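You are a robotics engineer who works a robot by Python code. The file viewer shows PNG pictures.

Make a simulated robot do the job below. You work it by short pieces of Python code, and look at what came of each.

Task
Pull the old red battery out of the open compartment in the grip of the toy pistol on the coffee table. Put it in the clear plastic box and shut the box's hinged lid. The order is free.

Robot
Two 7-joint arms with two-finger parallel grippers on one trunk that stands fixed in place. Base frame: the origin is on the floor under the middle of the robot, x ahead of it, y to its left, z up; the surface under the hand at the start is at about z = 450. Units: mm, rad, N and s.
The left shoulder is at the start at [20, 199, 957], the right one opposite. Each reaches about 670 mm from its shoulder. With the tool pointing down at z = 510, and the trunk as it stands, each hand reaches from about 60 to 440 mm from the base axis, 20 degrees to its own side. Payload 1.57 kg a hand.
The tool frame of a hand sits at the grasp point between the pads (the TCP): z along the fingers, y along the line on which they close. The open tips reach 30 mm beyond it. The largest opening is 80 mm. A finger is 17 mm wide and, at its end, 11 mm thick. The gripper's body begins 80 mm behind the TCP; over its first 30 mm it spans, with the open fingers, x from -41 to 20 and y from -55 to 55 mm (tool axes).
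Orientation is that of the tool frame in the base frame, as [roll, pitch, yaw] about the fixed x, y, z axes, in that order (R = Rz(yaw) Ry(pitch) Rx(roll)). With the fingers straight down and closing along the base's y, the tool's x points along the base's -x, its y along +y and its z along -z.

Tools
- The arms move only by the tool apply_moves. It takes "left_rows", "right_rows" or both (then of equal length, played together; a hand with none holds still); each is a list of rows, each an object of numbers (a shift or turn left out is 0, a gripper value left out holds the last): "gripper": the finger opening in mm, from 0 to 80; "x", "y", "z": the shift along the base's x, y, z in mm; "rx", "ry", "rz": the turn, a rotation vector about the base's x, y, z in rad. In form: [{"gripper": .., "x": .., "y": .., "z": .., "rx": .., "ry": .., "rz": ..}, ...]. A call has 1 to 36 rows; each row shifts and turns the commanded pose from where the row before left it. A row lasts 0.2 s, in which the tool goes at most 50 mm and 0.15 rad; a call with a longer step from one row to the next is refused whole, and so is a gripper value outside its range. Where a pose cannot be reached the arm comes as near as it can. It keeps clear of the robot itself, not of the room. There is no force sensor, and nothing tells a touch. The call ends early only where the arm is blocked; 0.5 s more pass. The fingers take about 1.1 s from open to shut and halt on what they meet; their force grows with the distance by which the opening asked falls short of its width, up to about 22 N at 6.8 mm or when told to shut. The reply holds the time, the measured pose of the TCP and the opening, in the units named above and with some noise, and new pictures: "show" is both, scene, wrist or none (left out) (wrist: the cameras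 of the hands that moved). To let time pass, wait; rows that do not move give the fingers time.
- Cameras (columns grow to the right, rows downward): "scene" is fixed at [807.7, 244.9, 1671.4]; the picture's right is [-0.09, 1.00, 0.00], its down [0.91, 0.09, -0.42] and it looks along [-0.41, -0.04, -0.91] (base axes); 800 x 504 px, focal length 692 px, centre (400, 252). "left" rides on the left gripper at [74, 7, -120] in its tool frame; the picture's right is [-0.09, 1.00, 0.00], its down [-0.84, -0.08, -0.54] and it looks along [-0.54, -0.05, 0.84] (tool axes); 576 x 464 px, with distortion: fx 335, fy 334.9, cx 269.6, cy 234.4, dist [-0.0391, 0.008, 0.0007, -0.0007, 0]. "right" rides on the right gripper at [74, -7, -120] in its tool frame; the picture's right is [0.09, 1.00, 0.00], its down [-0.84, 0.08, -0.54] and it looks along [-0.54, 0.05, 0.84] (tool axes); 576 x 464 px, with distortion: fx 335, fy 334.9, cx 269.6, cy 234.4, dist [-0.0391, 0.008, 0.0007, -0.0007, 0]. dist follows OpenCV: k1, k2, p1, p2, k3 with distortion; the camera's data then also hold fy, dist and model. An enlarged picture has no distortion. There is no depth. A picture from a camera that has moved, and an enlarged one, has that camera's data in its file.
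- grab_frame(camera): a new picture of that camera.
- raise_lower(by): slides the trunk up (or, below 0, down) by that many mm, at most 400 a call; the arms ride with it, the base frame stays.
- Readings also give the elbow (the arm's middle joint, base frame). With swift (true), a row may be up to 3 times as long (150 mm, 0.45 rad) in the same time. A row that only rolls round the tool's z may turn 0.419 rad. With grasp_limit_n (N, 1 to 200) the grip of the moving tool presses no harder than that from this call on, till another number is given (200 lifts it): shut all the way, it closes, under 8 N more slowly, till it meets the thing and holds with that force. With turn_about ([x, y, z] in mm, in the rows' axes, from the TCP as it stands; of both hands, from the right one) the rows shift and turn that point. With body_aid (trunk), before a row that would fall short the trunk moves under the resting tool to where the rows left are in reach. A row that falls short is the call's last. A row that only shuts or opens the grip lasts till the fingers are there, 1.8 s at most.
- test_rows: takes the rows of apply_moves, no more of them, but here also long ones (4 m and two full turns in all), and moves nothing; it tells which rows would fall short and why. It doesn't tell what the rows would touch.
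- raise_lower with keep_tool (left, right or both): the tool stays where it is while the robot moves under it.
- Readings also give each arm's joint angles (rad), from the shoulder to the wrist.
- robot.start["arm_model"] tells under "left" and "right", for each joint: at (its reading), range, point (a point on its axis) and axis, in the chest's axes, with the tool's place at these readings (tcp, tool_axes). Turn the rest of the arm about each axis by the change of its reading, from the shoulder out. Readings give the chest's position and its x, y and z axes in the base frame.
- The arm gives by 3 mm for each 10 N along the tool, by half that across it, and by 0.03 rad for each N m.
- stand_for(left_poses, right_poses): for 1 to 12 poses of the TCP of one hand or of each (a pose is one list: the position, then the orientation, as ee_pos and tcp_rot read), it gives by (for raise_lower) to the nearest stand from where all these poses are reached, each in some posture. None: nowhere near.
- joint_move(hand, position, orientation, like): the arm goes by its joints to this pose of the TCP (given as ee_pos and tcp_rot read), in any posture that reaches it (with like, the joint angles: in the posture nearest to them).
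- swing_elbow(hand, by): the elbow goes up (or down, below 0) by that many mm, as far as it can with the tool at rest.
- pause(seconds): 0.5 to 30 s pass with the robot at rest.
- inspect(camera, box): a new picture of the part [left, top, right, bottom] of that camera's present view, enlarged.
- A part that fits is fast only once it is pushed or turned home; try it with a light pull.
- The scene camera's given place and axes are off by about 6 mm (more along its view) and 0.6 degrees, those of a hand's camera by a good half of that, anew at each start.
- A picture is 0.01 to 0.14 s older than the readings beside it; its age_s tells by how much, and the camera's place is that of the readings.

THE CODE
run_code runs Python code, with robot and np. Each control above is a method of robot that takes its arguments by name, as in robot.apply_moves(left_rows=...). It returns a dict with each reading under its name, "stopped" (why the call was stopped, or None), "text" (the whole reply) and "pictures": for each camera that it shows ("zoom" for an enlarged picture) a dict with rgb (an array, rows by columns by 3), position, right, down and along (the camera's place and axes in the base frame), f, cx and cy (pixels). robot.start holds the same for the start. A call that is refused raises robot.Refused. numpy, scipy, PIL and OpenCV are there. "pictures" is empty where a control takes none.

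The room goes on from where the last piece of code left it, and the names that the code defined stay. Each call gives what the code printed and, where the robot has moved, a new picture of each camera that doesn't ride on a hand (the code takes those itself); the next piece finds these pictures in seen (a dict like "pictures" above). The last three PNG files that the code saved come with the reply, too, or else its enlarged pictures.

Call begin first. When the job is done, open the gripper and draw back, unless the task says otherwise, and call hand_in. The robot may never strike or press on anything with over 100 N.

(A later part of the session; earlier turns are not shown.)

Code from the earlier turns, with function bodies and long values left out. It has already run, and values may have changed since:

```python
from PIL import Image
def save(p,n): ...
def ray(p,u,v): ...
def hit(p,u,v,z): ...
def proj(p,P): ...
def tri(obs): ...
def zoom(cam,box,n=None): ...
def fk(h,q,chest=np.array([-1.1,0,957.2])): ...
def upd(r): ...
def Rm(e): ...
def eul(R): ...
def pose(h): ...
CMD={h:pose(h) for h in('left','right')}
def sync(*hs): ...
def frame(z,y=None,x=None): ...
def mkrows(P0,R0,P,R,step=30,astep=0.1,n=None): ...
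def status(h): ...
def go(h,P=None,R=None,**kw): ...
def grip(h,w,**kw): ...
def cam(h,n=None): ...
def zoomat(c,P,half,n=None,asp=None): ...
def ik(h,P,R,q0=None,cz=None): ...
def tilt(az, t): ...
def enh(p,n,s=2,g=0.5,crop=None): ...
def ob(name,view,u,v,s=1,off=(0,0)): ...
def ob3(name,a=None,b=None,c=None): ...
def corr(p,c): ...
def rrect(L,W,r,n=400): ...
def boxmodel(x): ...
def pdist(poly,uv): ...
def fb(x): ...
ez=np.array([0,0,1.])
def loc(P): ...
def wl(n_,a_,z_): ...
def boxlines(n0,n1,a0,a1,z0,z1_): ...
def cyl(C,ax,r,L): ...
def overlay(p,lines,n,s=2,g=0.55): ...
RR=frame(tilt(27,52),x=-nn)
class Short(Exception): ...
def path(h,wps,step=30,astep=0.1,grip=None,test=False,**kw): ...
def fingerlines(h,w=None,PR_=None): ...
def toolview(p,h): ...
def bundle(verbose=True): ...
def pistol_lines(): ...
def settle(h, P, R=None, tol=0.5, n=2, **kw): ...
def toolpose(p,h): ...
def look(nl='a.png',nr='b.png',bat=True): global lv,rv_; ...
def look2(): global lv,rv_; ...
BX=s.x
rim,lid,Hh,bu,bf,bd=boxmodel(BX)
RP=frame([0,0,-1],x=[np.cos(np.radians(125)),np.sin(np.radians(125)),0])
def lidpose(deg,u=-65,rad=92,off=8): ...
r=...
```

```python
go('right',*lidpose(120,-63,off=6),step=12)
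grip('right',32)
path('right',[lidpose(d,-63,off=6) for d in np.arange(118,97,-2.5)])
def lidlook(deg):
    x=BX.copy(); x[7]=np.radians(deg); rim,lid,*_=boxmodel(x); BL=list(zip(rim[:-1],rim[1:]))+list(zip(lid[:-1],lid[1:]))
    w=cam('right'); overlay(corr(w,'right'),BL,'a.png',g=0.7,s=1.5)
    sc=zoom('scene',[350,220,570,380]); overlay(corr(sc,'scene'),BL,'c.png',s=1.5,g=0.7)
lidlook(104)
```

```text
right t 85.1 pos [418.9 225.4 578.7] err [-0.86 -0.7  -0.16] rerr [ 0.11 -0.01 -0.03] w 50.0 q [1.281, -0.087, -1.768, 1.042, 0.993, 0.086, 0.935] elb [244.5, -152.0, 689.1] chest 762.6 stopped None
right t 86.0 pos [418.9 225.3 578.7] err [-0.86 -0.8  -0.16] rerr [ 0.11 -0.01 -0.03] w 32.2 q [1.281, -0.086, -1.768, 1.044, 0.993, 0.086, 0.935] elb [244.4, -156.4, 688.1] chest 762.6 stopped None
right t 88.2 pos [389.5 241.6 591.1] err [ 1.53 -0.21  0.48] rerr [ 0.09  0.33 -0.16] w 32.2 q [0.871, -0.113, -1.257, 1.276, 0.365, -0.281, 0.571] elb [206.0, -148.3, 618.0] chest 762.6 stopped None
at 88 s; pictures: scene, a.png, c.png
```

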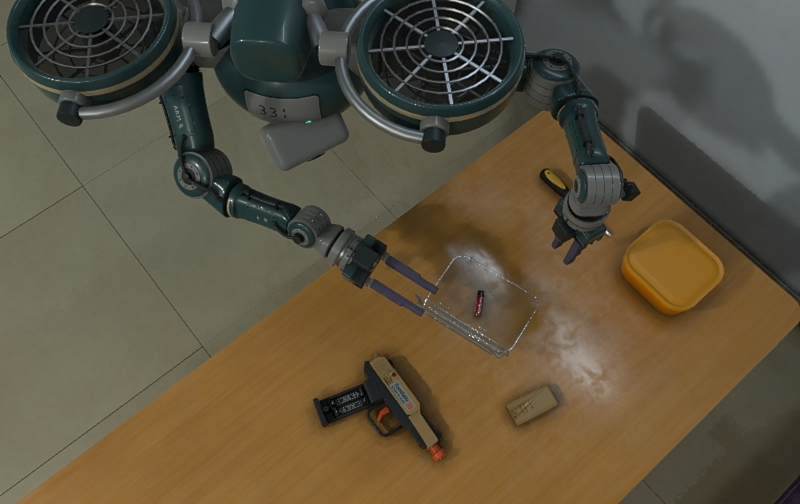

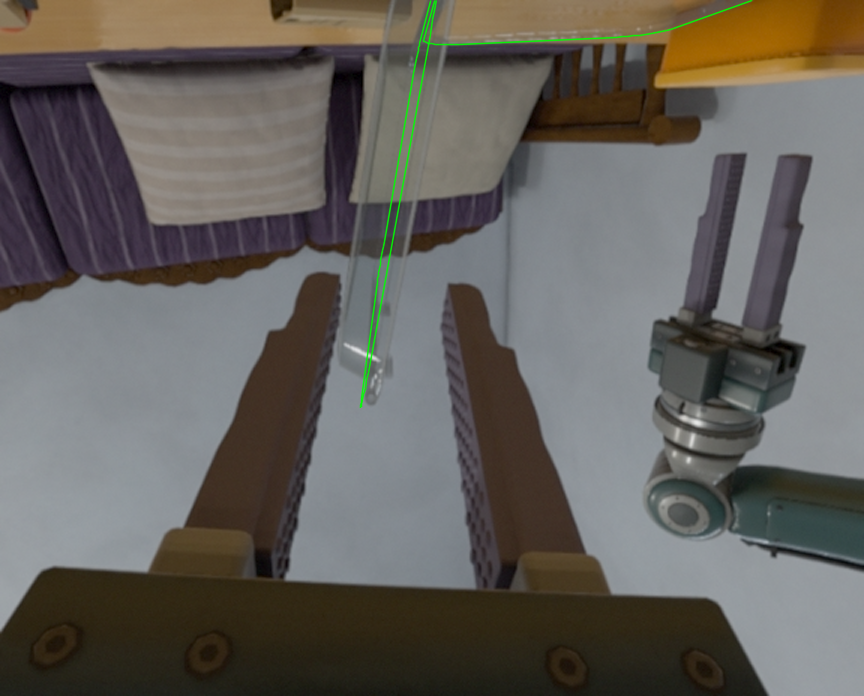

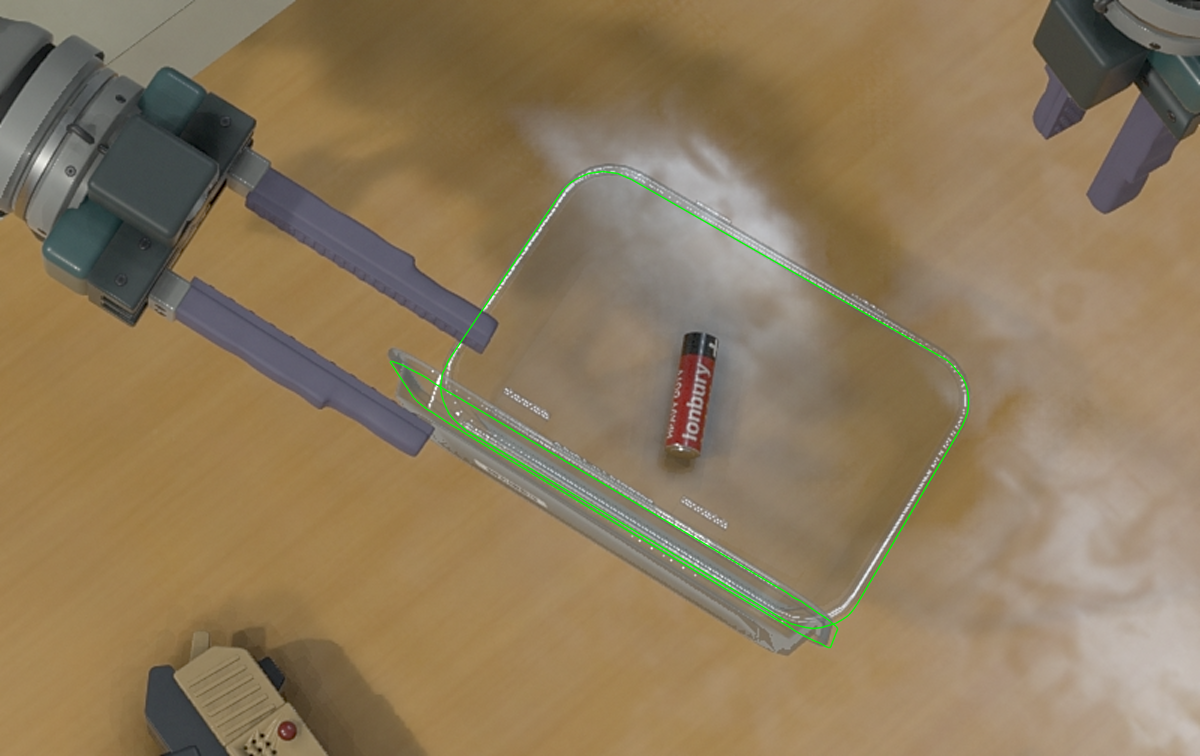

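```python
wp=[lidpose(d,-63,off=6) for d in np.arange(95,49,-3)]
r=path('right',wp,test=True)
if 'every row' in r['text']:
    path('right',wp); lidlook(55)
```

```text
16 rows: every row is in reach
right t 92.6 pos [321.2 274.1 570.8] err [-1.32 -0.98  1.15] rerr [ 0.36  0.19 -0.1 ] w 32.2 q [0.499, -0.244, -1.169, 1.251, -0.456, -0.106, 0.127] elb [137.1, -115.3, 570.7] chest 762.6 stopped None
at 93 s; pictures: scene, a.png, c.png
```

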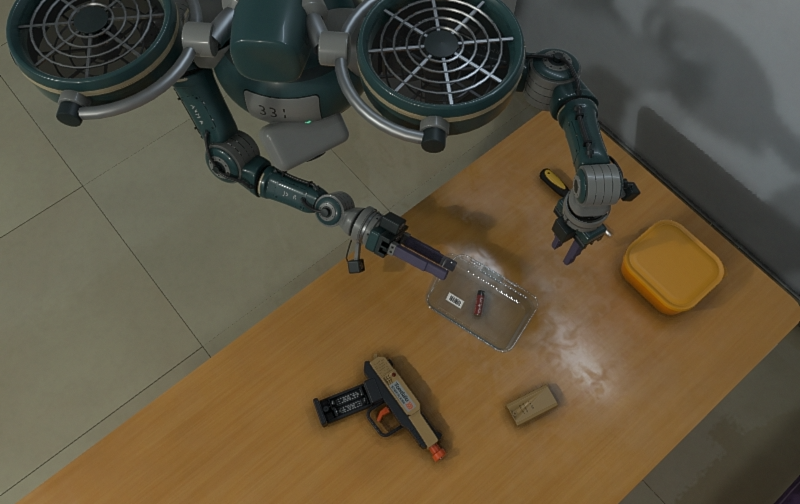

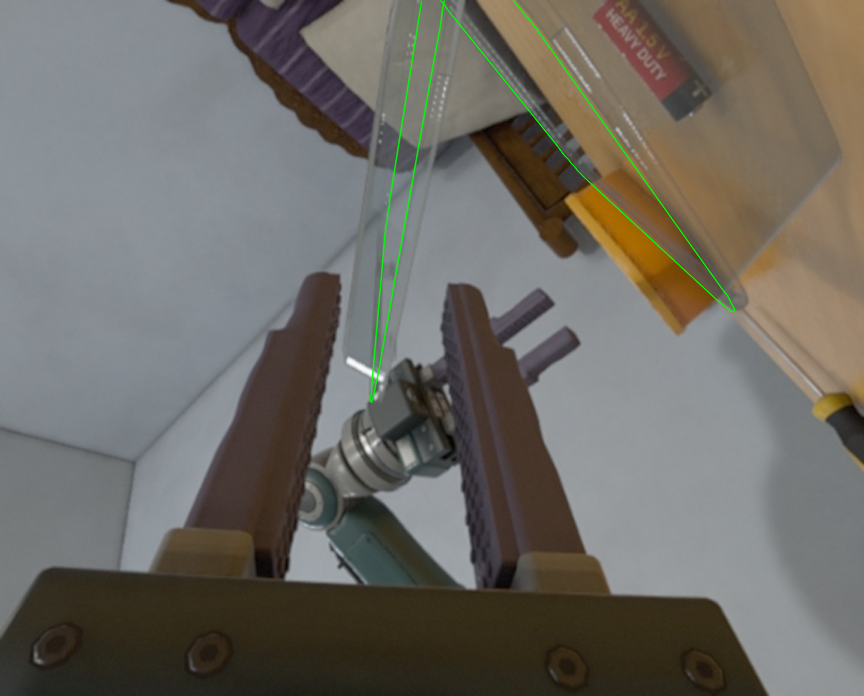

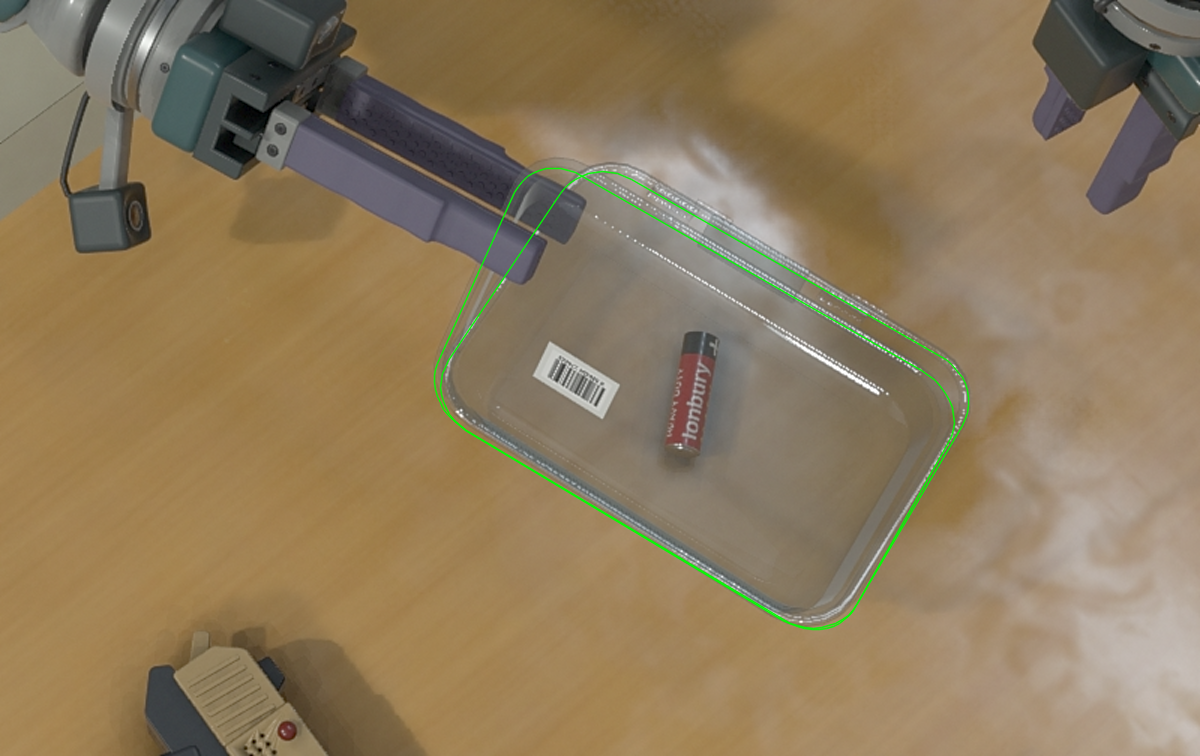

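```python
wp=[lidpose(d,-63,off=6) for d in np.arange(47,22,-3)]
r=path('right',wp+[lidpose(23,-115,off=6)],test=True)
if 'every row' in r['text']:
    path('right',wp); lidlook(25)
```

```text
11 rows: every row is in reach
right t 95.6 pos [300.6 286.6 535.9] err [ 1.06 -0.4  -0.45] rerr [ 0.22 -0.14  0.17] w 32.2 q [0.679, -0.25, -1.532, 1.061, -1.707, -0.293, 1.232] elb [160.8, -114.8, 589.8] chest 764.9 stopped None
at 96 s; pictures: scene, a.png, c.png
```

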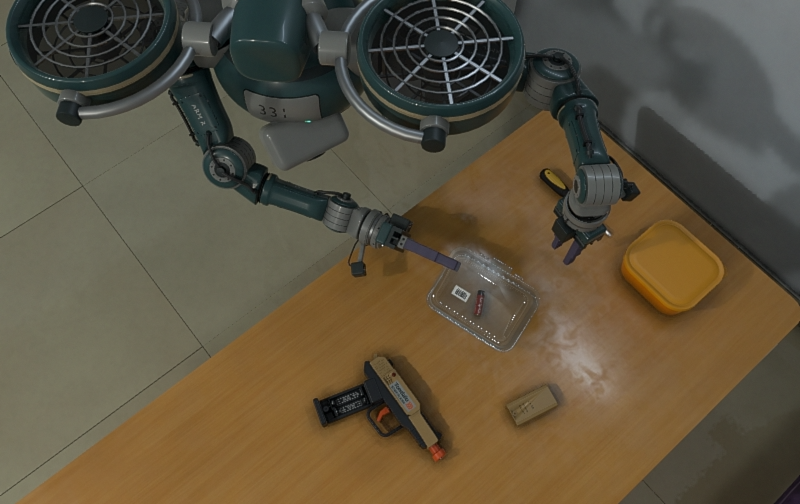

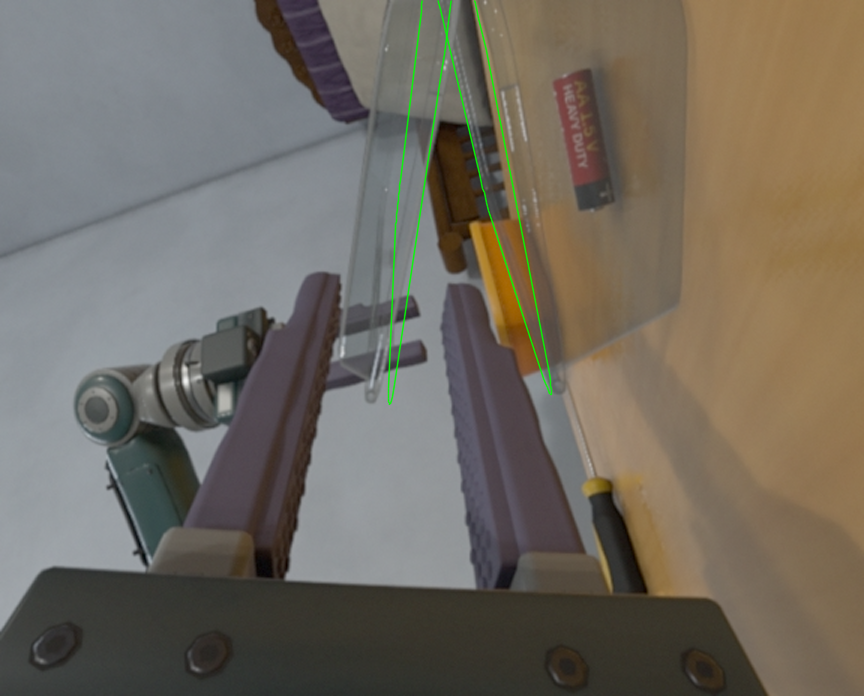

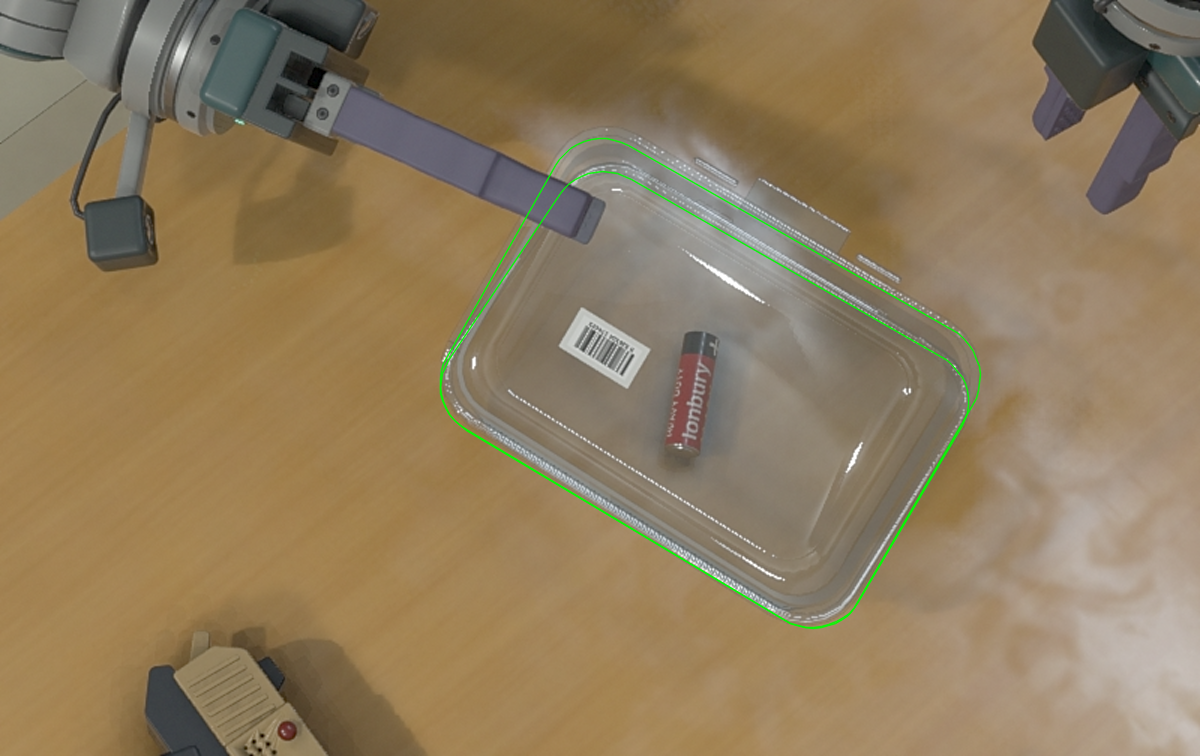

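```python
go('right',*lidpose(26,-63,off=6))
go('right',*lidpose(26,-125,off=6),step=10)
RF=frame([0,0,-1],x=bf)
def tipat(f,z,u=0): P=Hh+f*bf+u*bu; return np.array([P[0],P[1],z+30])
wp=[([290,470,610],RF),(tipat(80,580),RF)]
r=path('left',wp+[(tipat(80,552),RF),(tipat(94,530),RF),(tipat(98,500),RF)],test=True)
if 'every row' in r['text']:
    path('left',wp,grip=30,step=20); lidlook(27)
    enh(cam('left'),'b.png',g=0.7,s=1.5)
```

```text
right t 96.2 pos [302.  285.6 542.6] err [ 0.48 -0.38  2.12] rerr [0.06 0.1  0.14] w 32.2 q [0.679, -0.244, -1.508, 1.082, -1.677, -0.274, 1.241] elb [162.3, -116.8, 589.3] chest 764.9 stopped None
right t 98.1 pos [275.3 228.5 540.5] err [ 2.11 -2.34  0.02] rerr [ 0.02 -0.    0.09] w 32.2 q [0.52, 0.031, -1.421, 1.51, -1.255, -0.223, 0.649] elb [141.3, -180.4, 558.7] chest 764.6 stopped None
13 rows: every row is in reach
left t 100.8 pos [342.6 369.3 611.9] err [ 0.66 -0.34  1.9 ] rerr [0.39 0.06 0.  ] w 30.0 q [1.468, 1.183, -1.189, 1.524, 1.511, -1.857, -0.15] elb [133.4, 408.5, 760.9] chest 764.6 stopped None
at 101 s; pictures: scene, a.png, c.png, b.png
```

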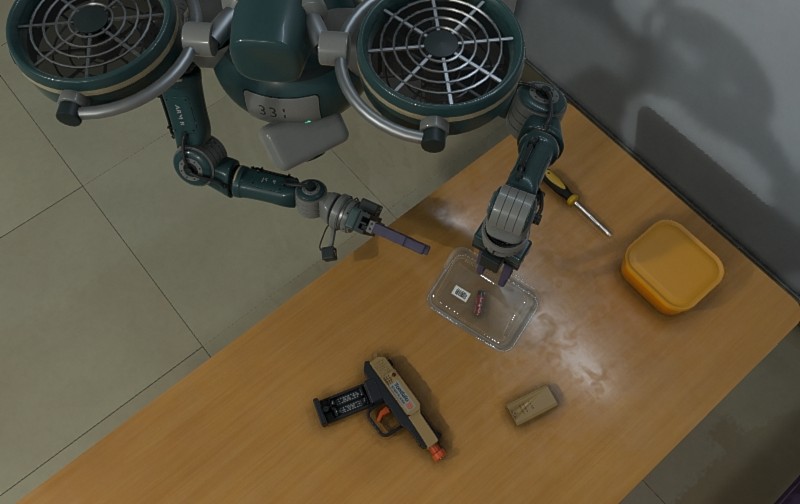

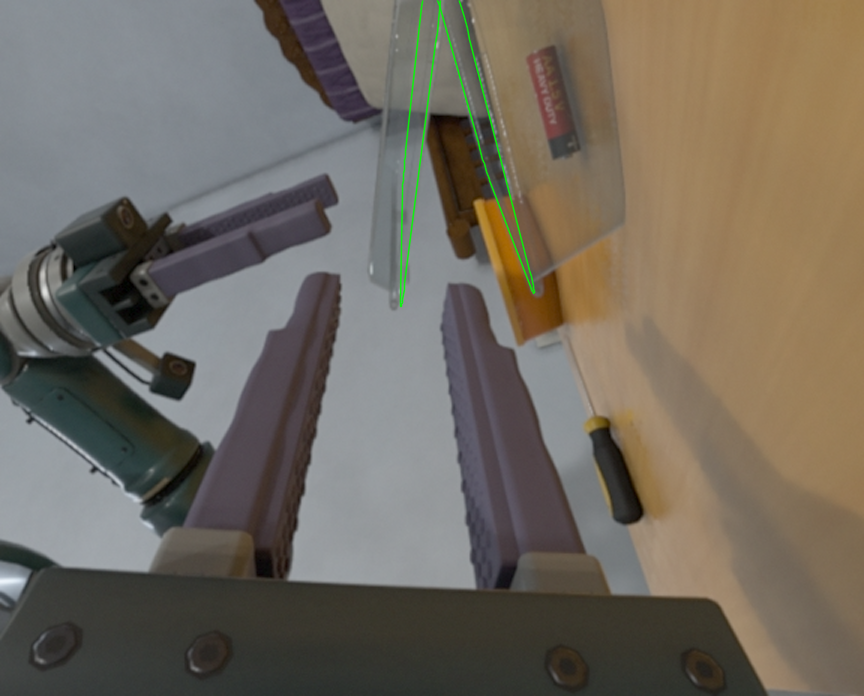

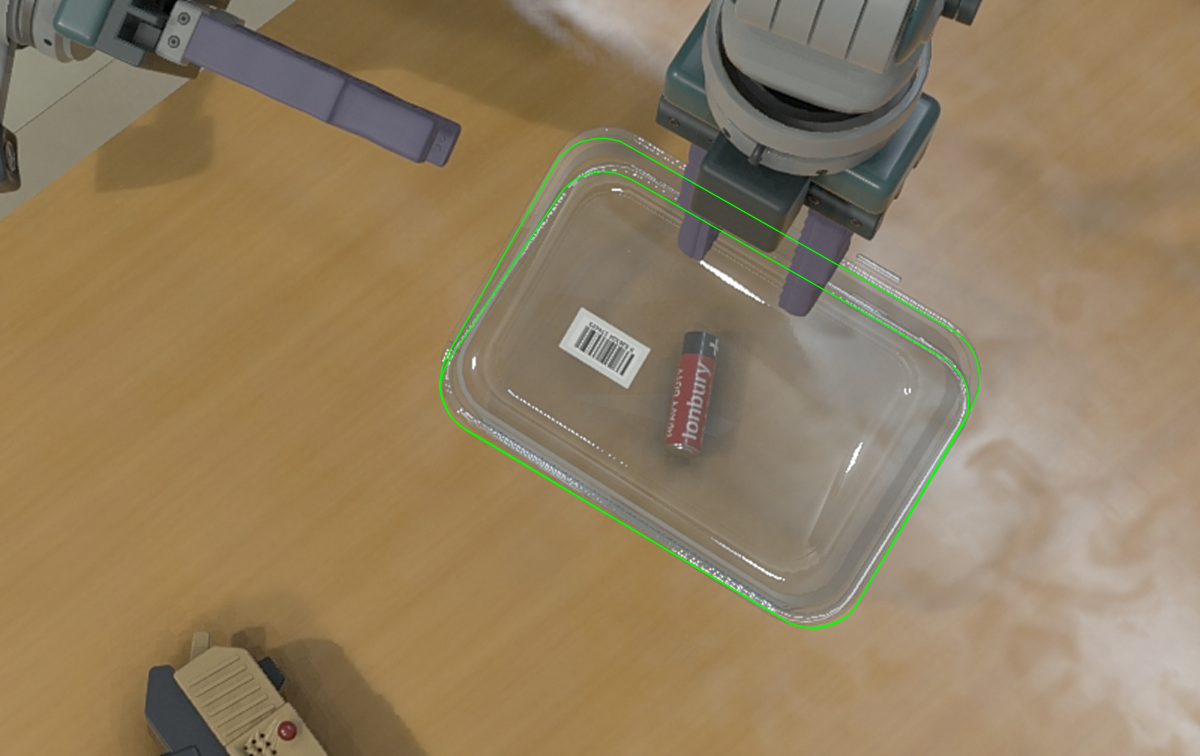

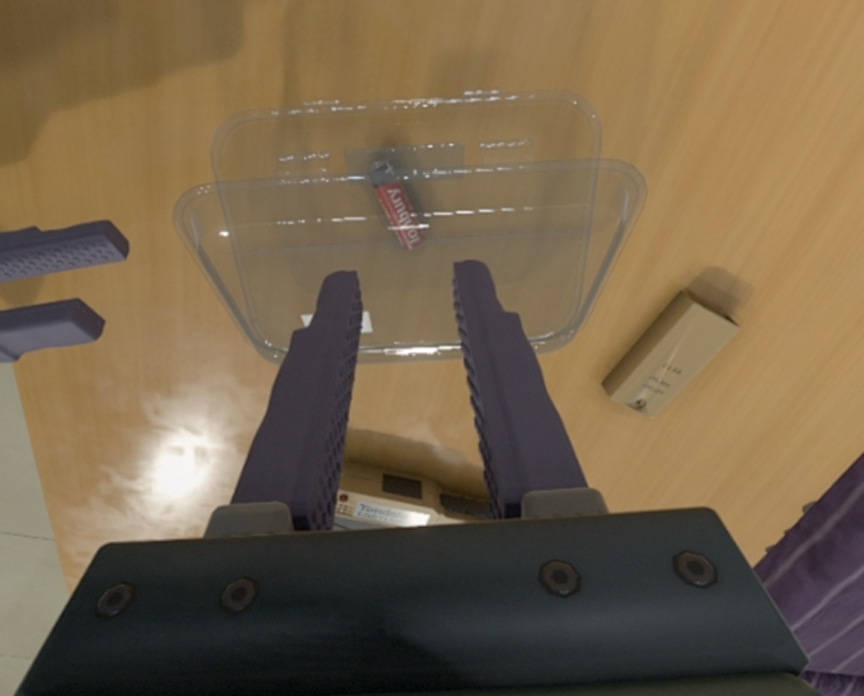

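```python
def arc(deg):
    t=np.radians(deg); return tipat(104*np.cos(t)-12*np.sin(t)-8,496+104*np.sin(t)+12*np.cos(t)),RF
path('left',[(tipat(79,560),RF)]+[arc(d) for d in np.arange(27,5,-1.5)],step=10)
def side(n='a.png',box=[250,40,430,230],s=2):
    p=zoom('right',box); im=enh(p,n,g=0.7,s=s); return p
p=side(); enh(zoom('left',[110,60,450,334]),'b.png',g=0.7);
```

```text
left t 104.8 pos [330.6 376.8 548.9] err [1.27 0.68 0.09] rerr [0.24 0.01 0.  ] w 30.0 q [1.288, 1.269, -1.23, 1.607, 1.485, -1.646, -0.154] elb [111.4, 418.4, 742.9] chest 764.6 stopped None
at 105 s; pictures: scene, a.png, b.png
```

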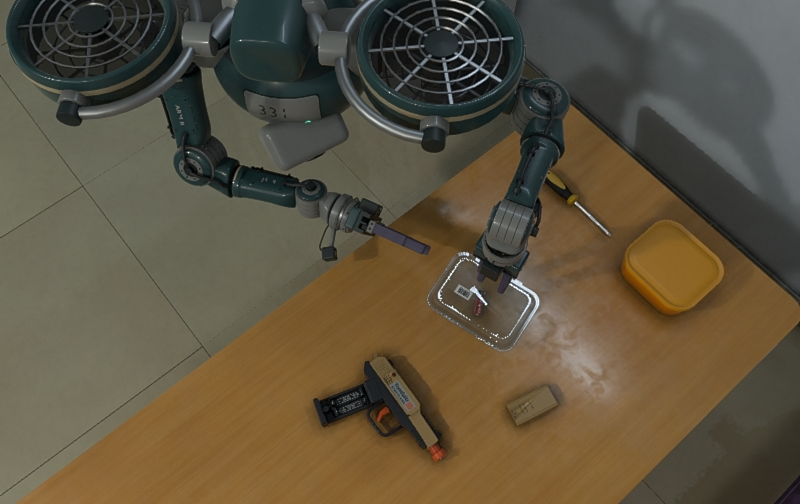

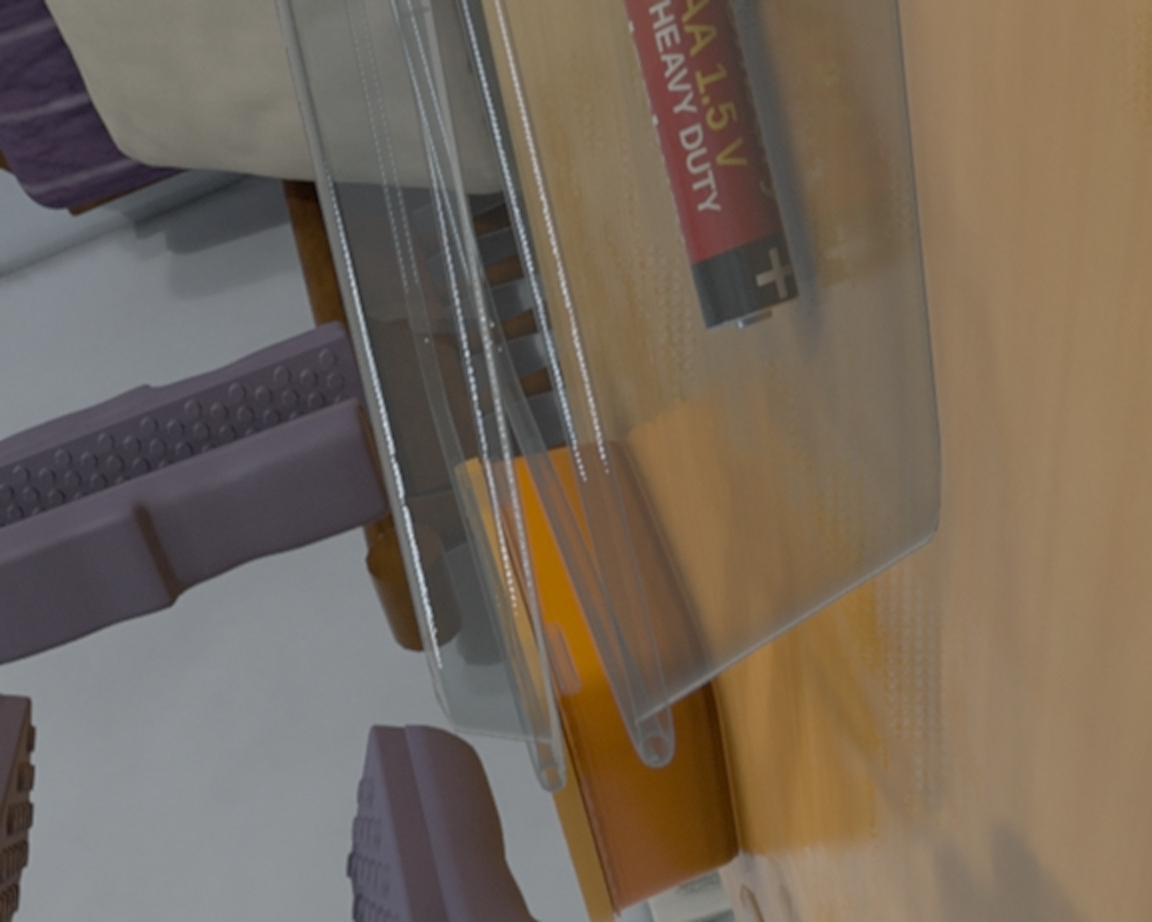

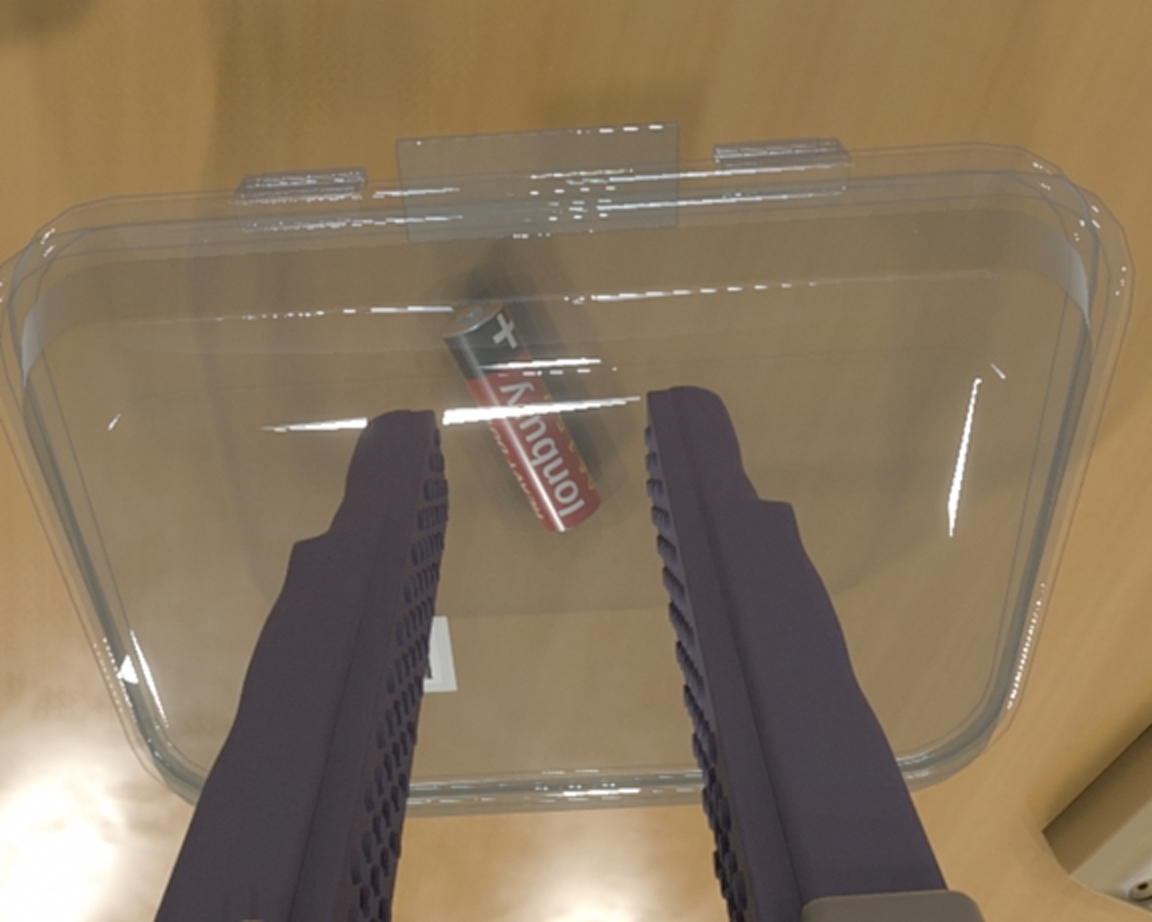

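```python
for z in (514,511,509,507):
    go('left',tipat(96,z),step=2)
p=side(); enh(zoom('left',[110,60,450,334]),'b.png',g=0.7);
```

```text
left t 105.7 pos [328.2 376.2 544. ] err [ 0.49 -0.76  0.  ] rerr [ 0.24  0.01 -0.17] w 30.1 q [1.276, 1.276, -1.234, 1.609, 1.485, -1.63, -0.159] elb [112.5, 420.4, 744.0] chest 764.6 stopped None
left t 106.4 pos [329.6 378.5 543. ] err [1.89 1.54 2.  ] rerr [ 0.26 -0.07  0.06] w 29.8 q [1.271, 1.281, -1.234, 1.616, 1.485, -1.621, -0.157] elb [110.1, 421.9, 744.2] chest 764.6 stopped None
left t 107.1 pos [328.3 378.4 541.6] err [0.59 1.44 2.6 ] rerr [ 0.16 -0.02  0.  ] w 29.9 q [1.267, 1.278, -1.236, 1.611, 1.482, -1.618, -0.157] elb [111.6, 421.1, 739.5] chest 762.8 stopped None
left t 107.5 pos [327.8 379.8 540.4] err [0.09 2.84 3.4 ] rerr [ 0.11 -0.12  0.01] w 29.9 q [1.264, 1.278, -1.237, 1.613, 1.482, -1.614, -0.157] elb [111.6, 421.1, 739.5] chest 762.8 stopped None
at 108 s; pictures: scene, a.png, b.png
```

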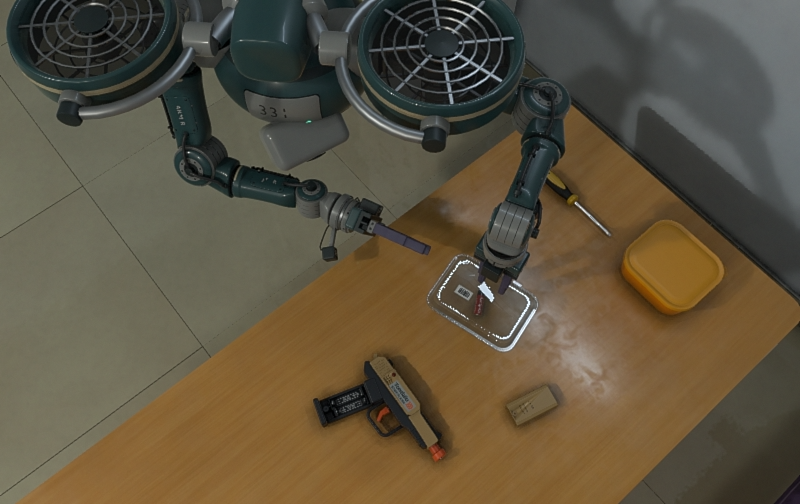

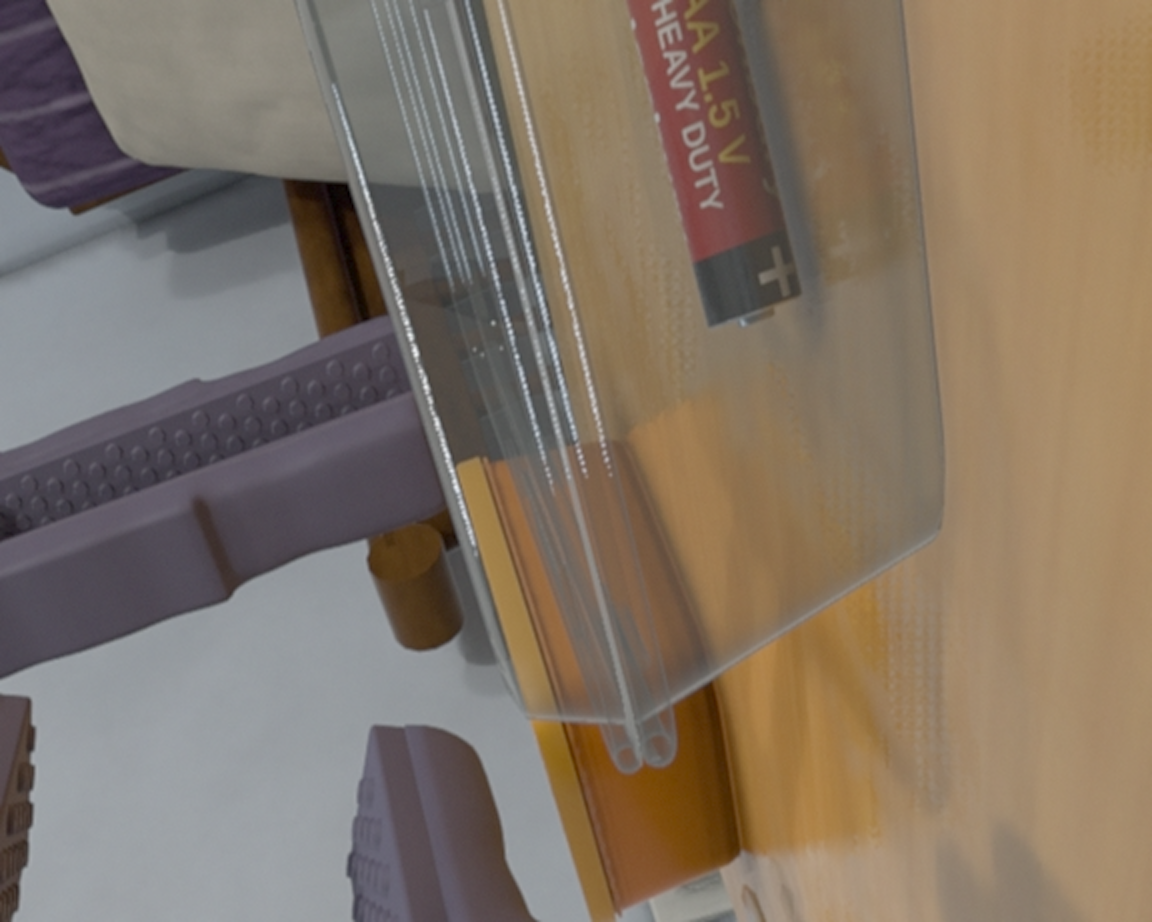

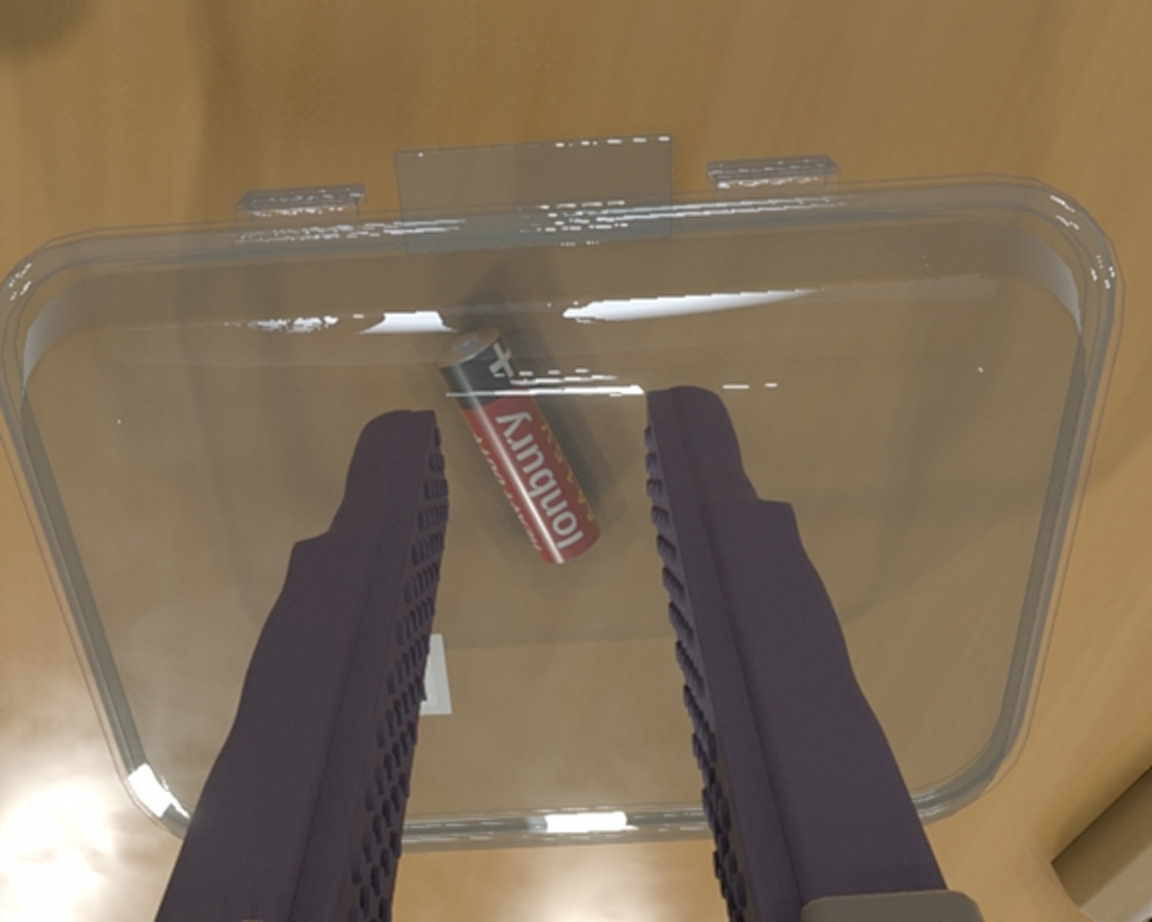

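```python
cb=[305,140,385,205]
pa_=zoom('right',cb)
for z in (505.5,504):
    go('left',tipat(96,z),step=2)
upd(robot.pause(seconds=0.5)); status('left')
pb_=zoom('right',cb)
go('left',tipat(96,516),step=3); go('left',tipat(96,545),step=10)
upd(robot.pause(seconds=1.5))
pc_=zoom('right',cb)
im=np.hstack([p_['rgb'] for p_ in(pa_,pb_,pc_)]); Image.fromarray(((im/255.)**0.7*255).astype(np.uint8)).save('a.png')
p=side('b.png',box=[230,0,430,230])
```

```text
left t 107.9 pos [327.8 379.9 540.4] err [0.09 2.94 4.9 ] rerr [ 0.   -0.07  0.  ] w 29.9 q [1.262, 1.278, -1.236, 1.613, 1.484, -1.614, -0.157] elb [111.6, 421.1, 739.5] chest 762.9 stopped None
left t 108.3 pos [327.8 379.9 540.3] err [0.09 2.94 6.3 ] rerr [ 0.   -0.07  0.  ] w 29.9 q [1.262, 1.278, -1.236, 1.613, 1.484, -1.613, -0.157] elb [111.6, 421.1, 739.5] chest 762.9 stopped None
left t 108.8 pos [327.9 379.9 540.3] err [0.19 2.94 6.3 ] rerr [ 0.   -0.07  0.  ] w 29.9 q [1.262, 1.278, -1.236, 1.613, 1.484, -1.613, -0.157] elb [111.6, 421.1, 739.5] chest 762.8 stopped None
left t 110.1 pos [327.7 377.4 546.7] err [-0.01  0.44  0.7 ] rerr [ 0.11 -0.12  0.01] w 29.9 q [1.276, 1.281, -1.225, 1.62, 1.487, -1.637, -0.154] elb [111.3, 421.3, 745.5] chest 762.6 stopped None
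left t 111.1 pos [327.8 377.1 576.9] err [0.09 0.14 1.9 ] rerr [ 0.11 -0.12  0.01] w 29.9 q [1.34, 1.272, -1.183, 1.616, 1.506, -1.742, -0.152] elb [115.1, 423.0, 750.5] chest 762.6 stopped None
at 113 s; pictures: scene, a.png, b.png
```

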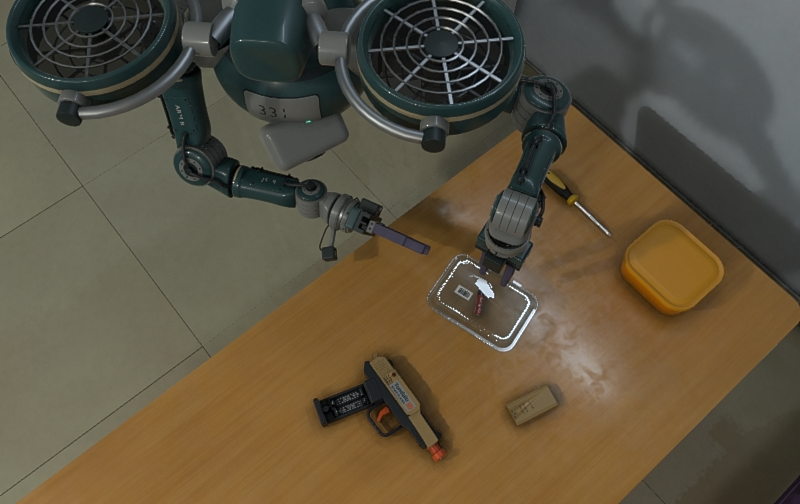

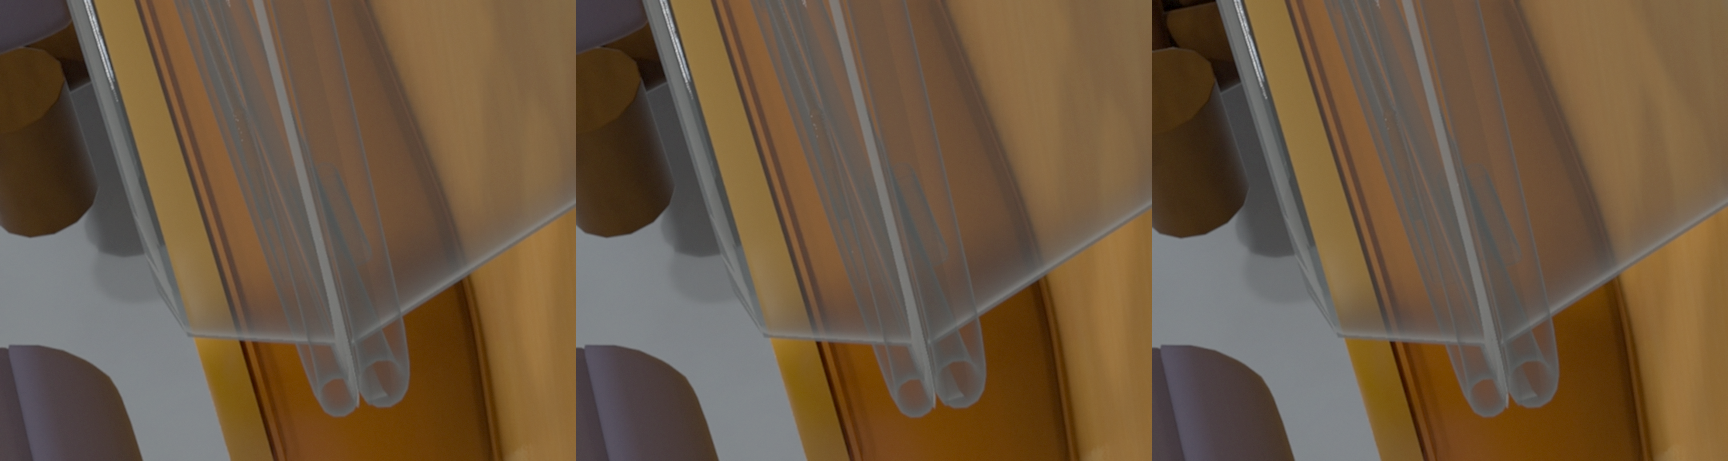

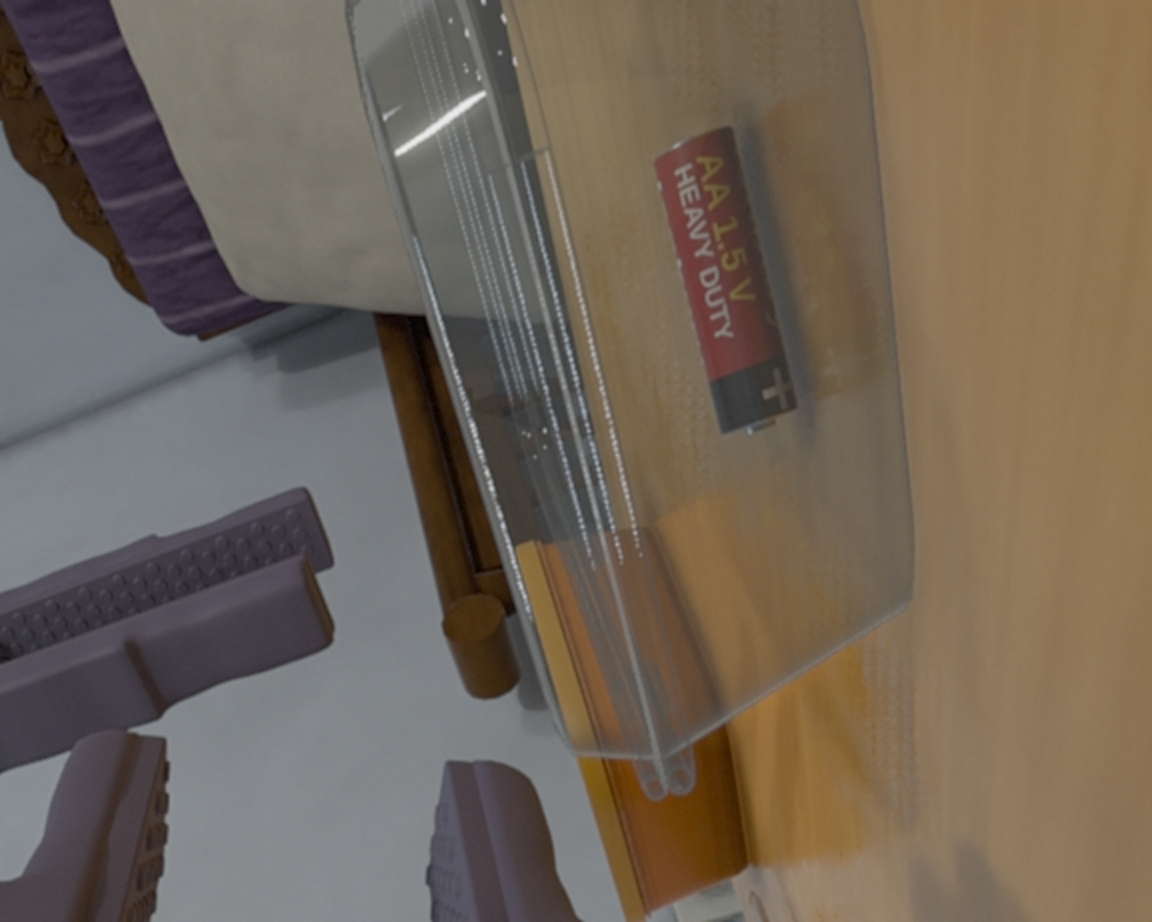

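```python
r=upd(robot.raise_lower(by=150)); print(r['stopped']); sync()
for h,tgt in (('right',(np.array([370,20,730.]),frame(tilt(35,45),x=[-0.8,-0.6,0]))),('left',(np.array([300,470,740.]),RF))):
    r=go(h,*tgt,test=True)
    if 'every row' in r['text']: go(h,*tgt,grip=80)
    else: grip(h,80)
upd(robot.pause(seconds=2))
e=cam('scene'); s0=robot.start['pictures']['scene']
Image.fromarray(np.vstack([s0['rgb'][150:480,280:760],e['rgb'][150:480,280:760]])).resize((720,990)).save('a.png')
enh(zoom('scene',[290,235,580,475]),'b.png',s=1.5,g=0.75);
```

```text
None
16 rows: right hand would fall short: row 5, 6, 7, 8, 9, 10, 11, 12, 13, 14, 15, 16 (row 5: the arm would meet the robot's body; short by 6.0 mm and 0.035 rad; another posture of the arm reaches the last pose; with body_aid the robot looks for a place from which the rows are in reach)
right t 116.2 pos [274.3 229.1 691.3] err [-0.4  0.4  1.1] rerr [0.02 0.18 0.08] w 79.9 q [0.531, 0.033, -1.433, 1.513, -1.229, -0.232, 0.641] elb [143.0, -179.0, 708.6] chest 913.1 stopped None
4 rows: every row is in reach
left t 117.5 pos [297.8 471.9 737.6] err [-2.2  1.9 -2.4] rerr [-0.16  0.02 -0.05] w 79.9 q [1.368, 1.412, -1.18, 1.353, 1.499, -1.749, -0.548] elb [82.8, 430.5, 910.9] chest 913.1 stopped None
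at 120 s; pictures: scene, a.png, b.png
```

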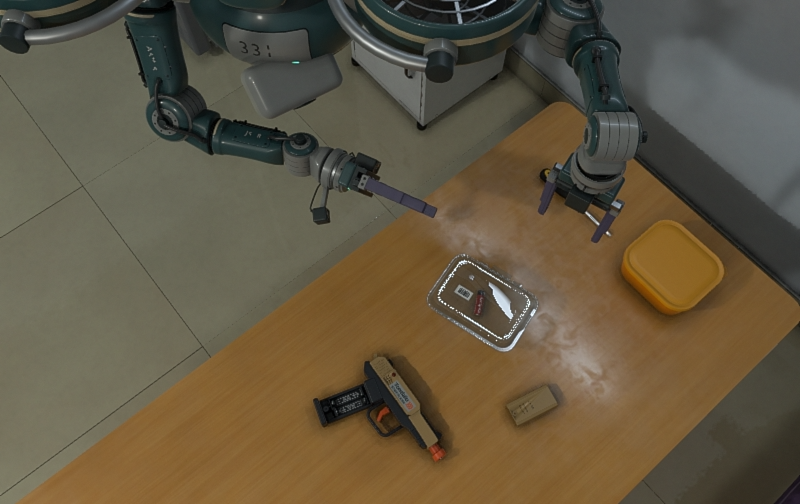

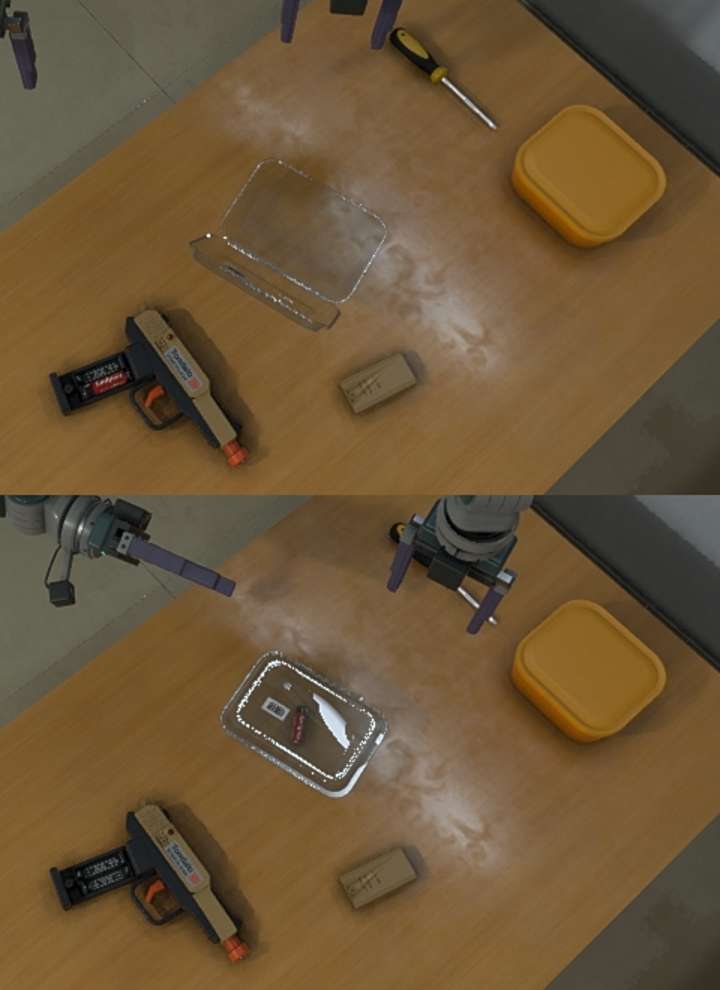

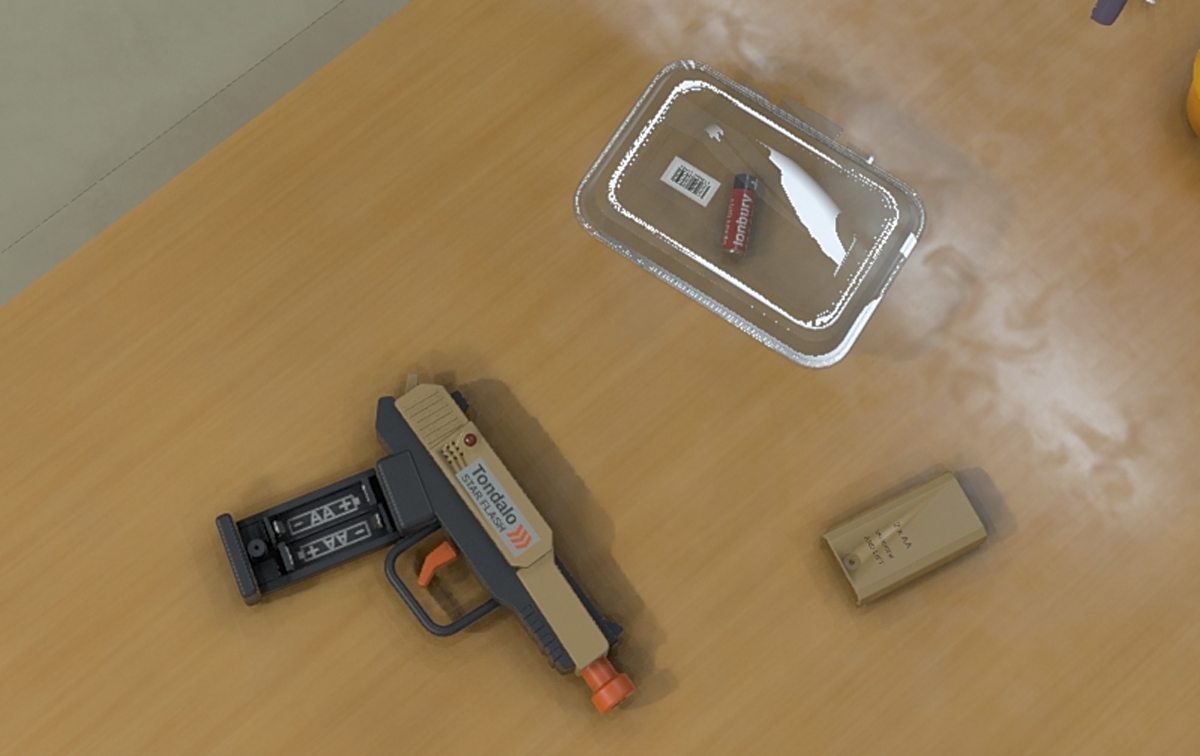

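Request:
hand_in()

```text
Handed in.
```

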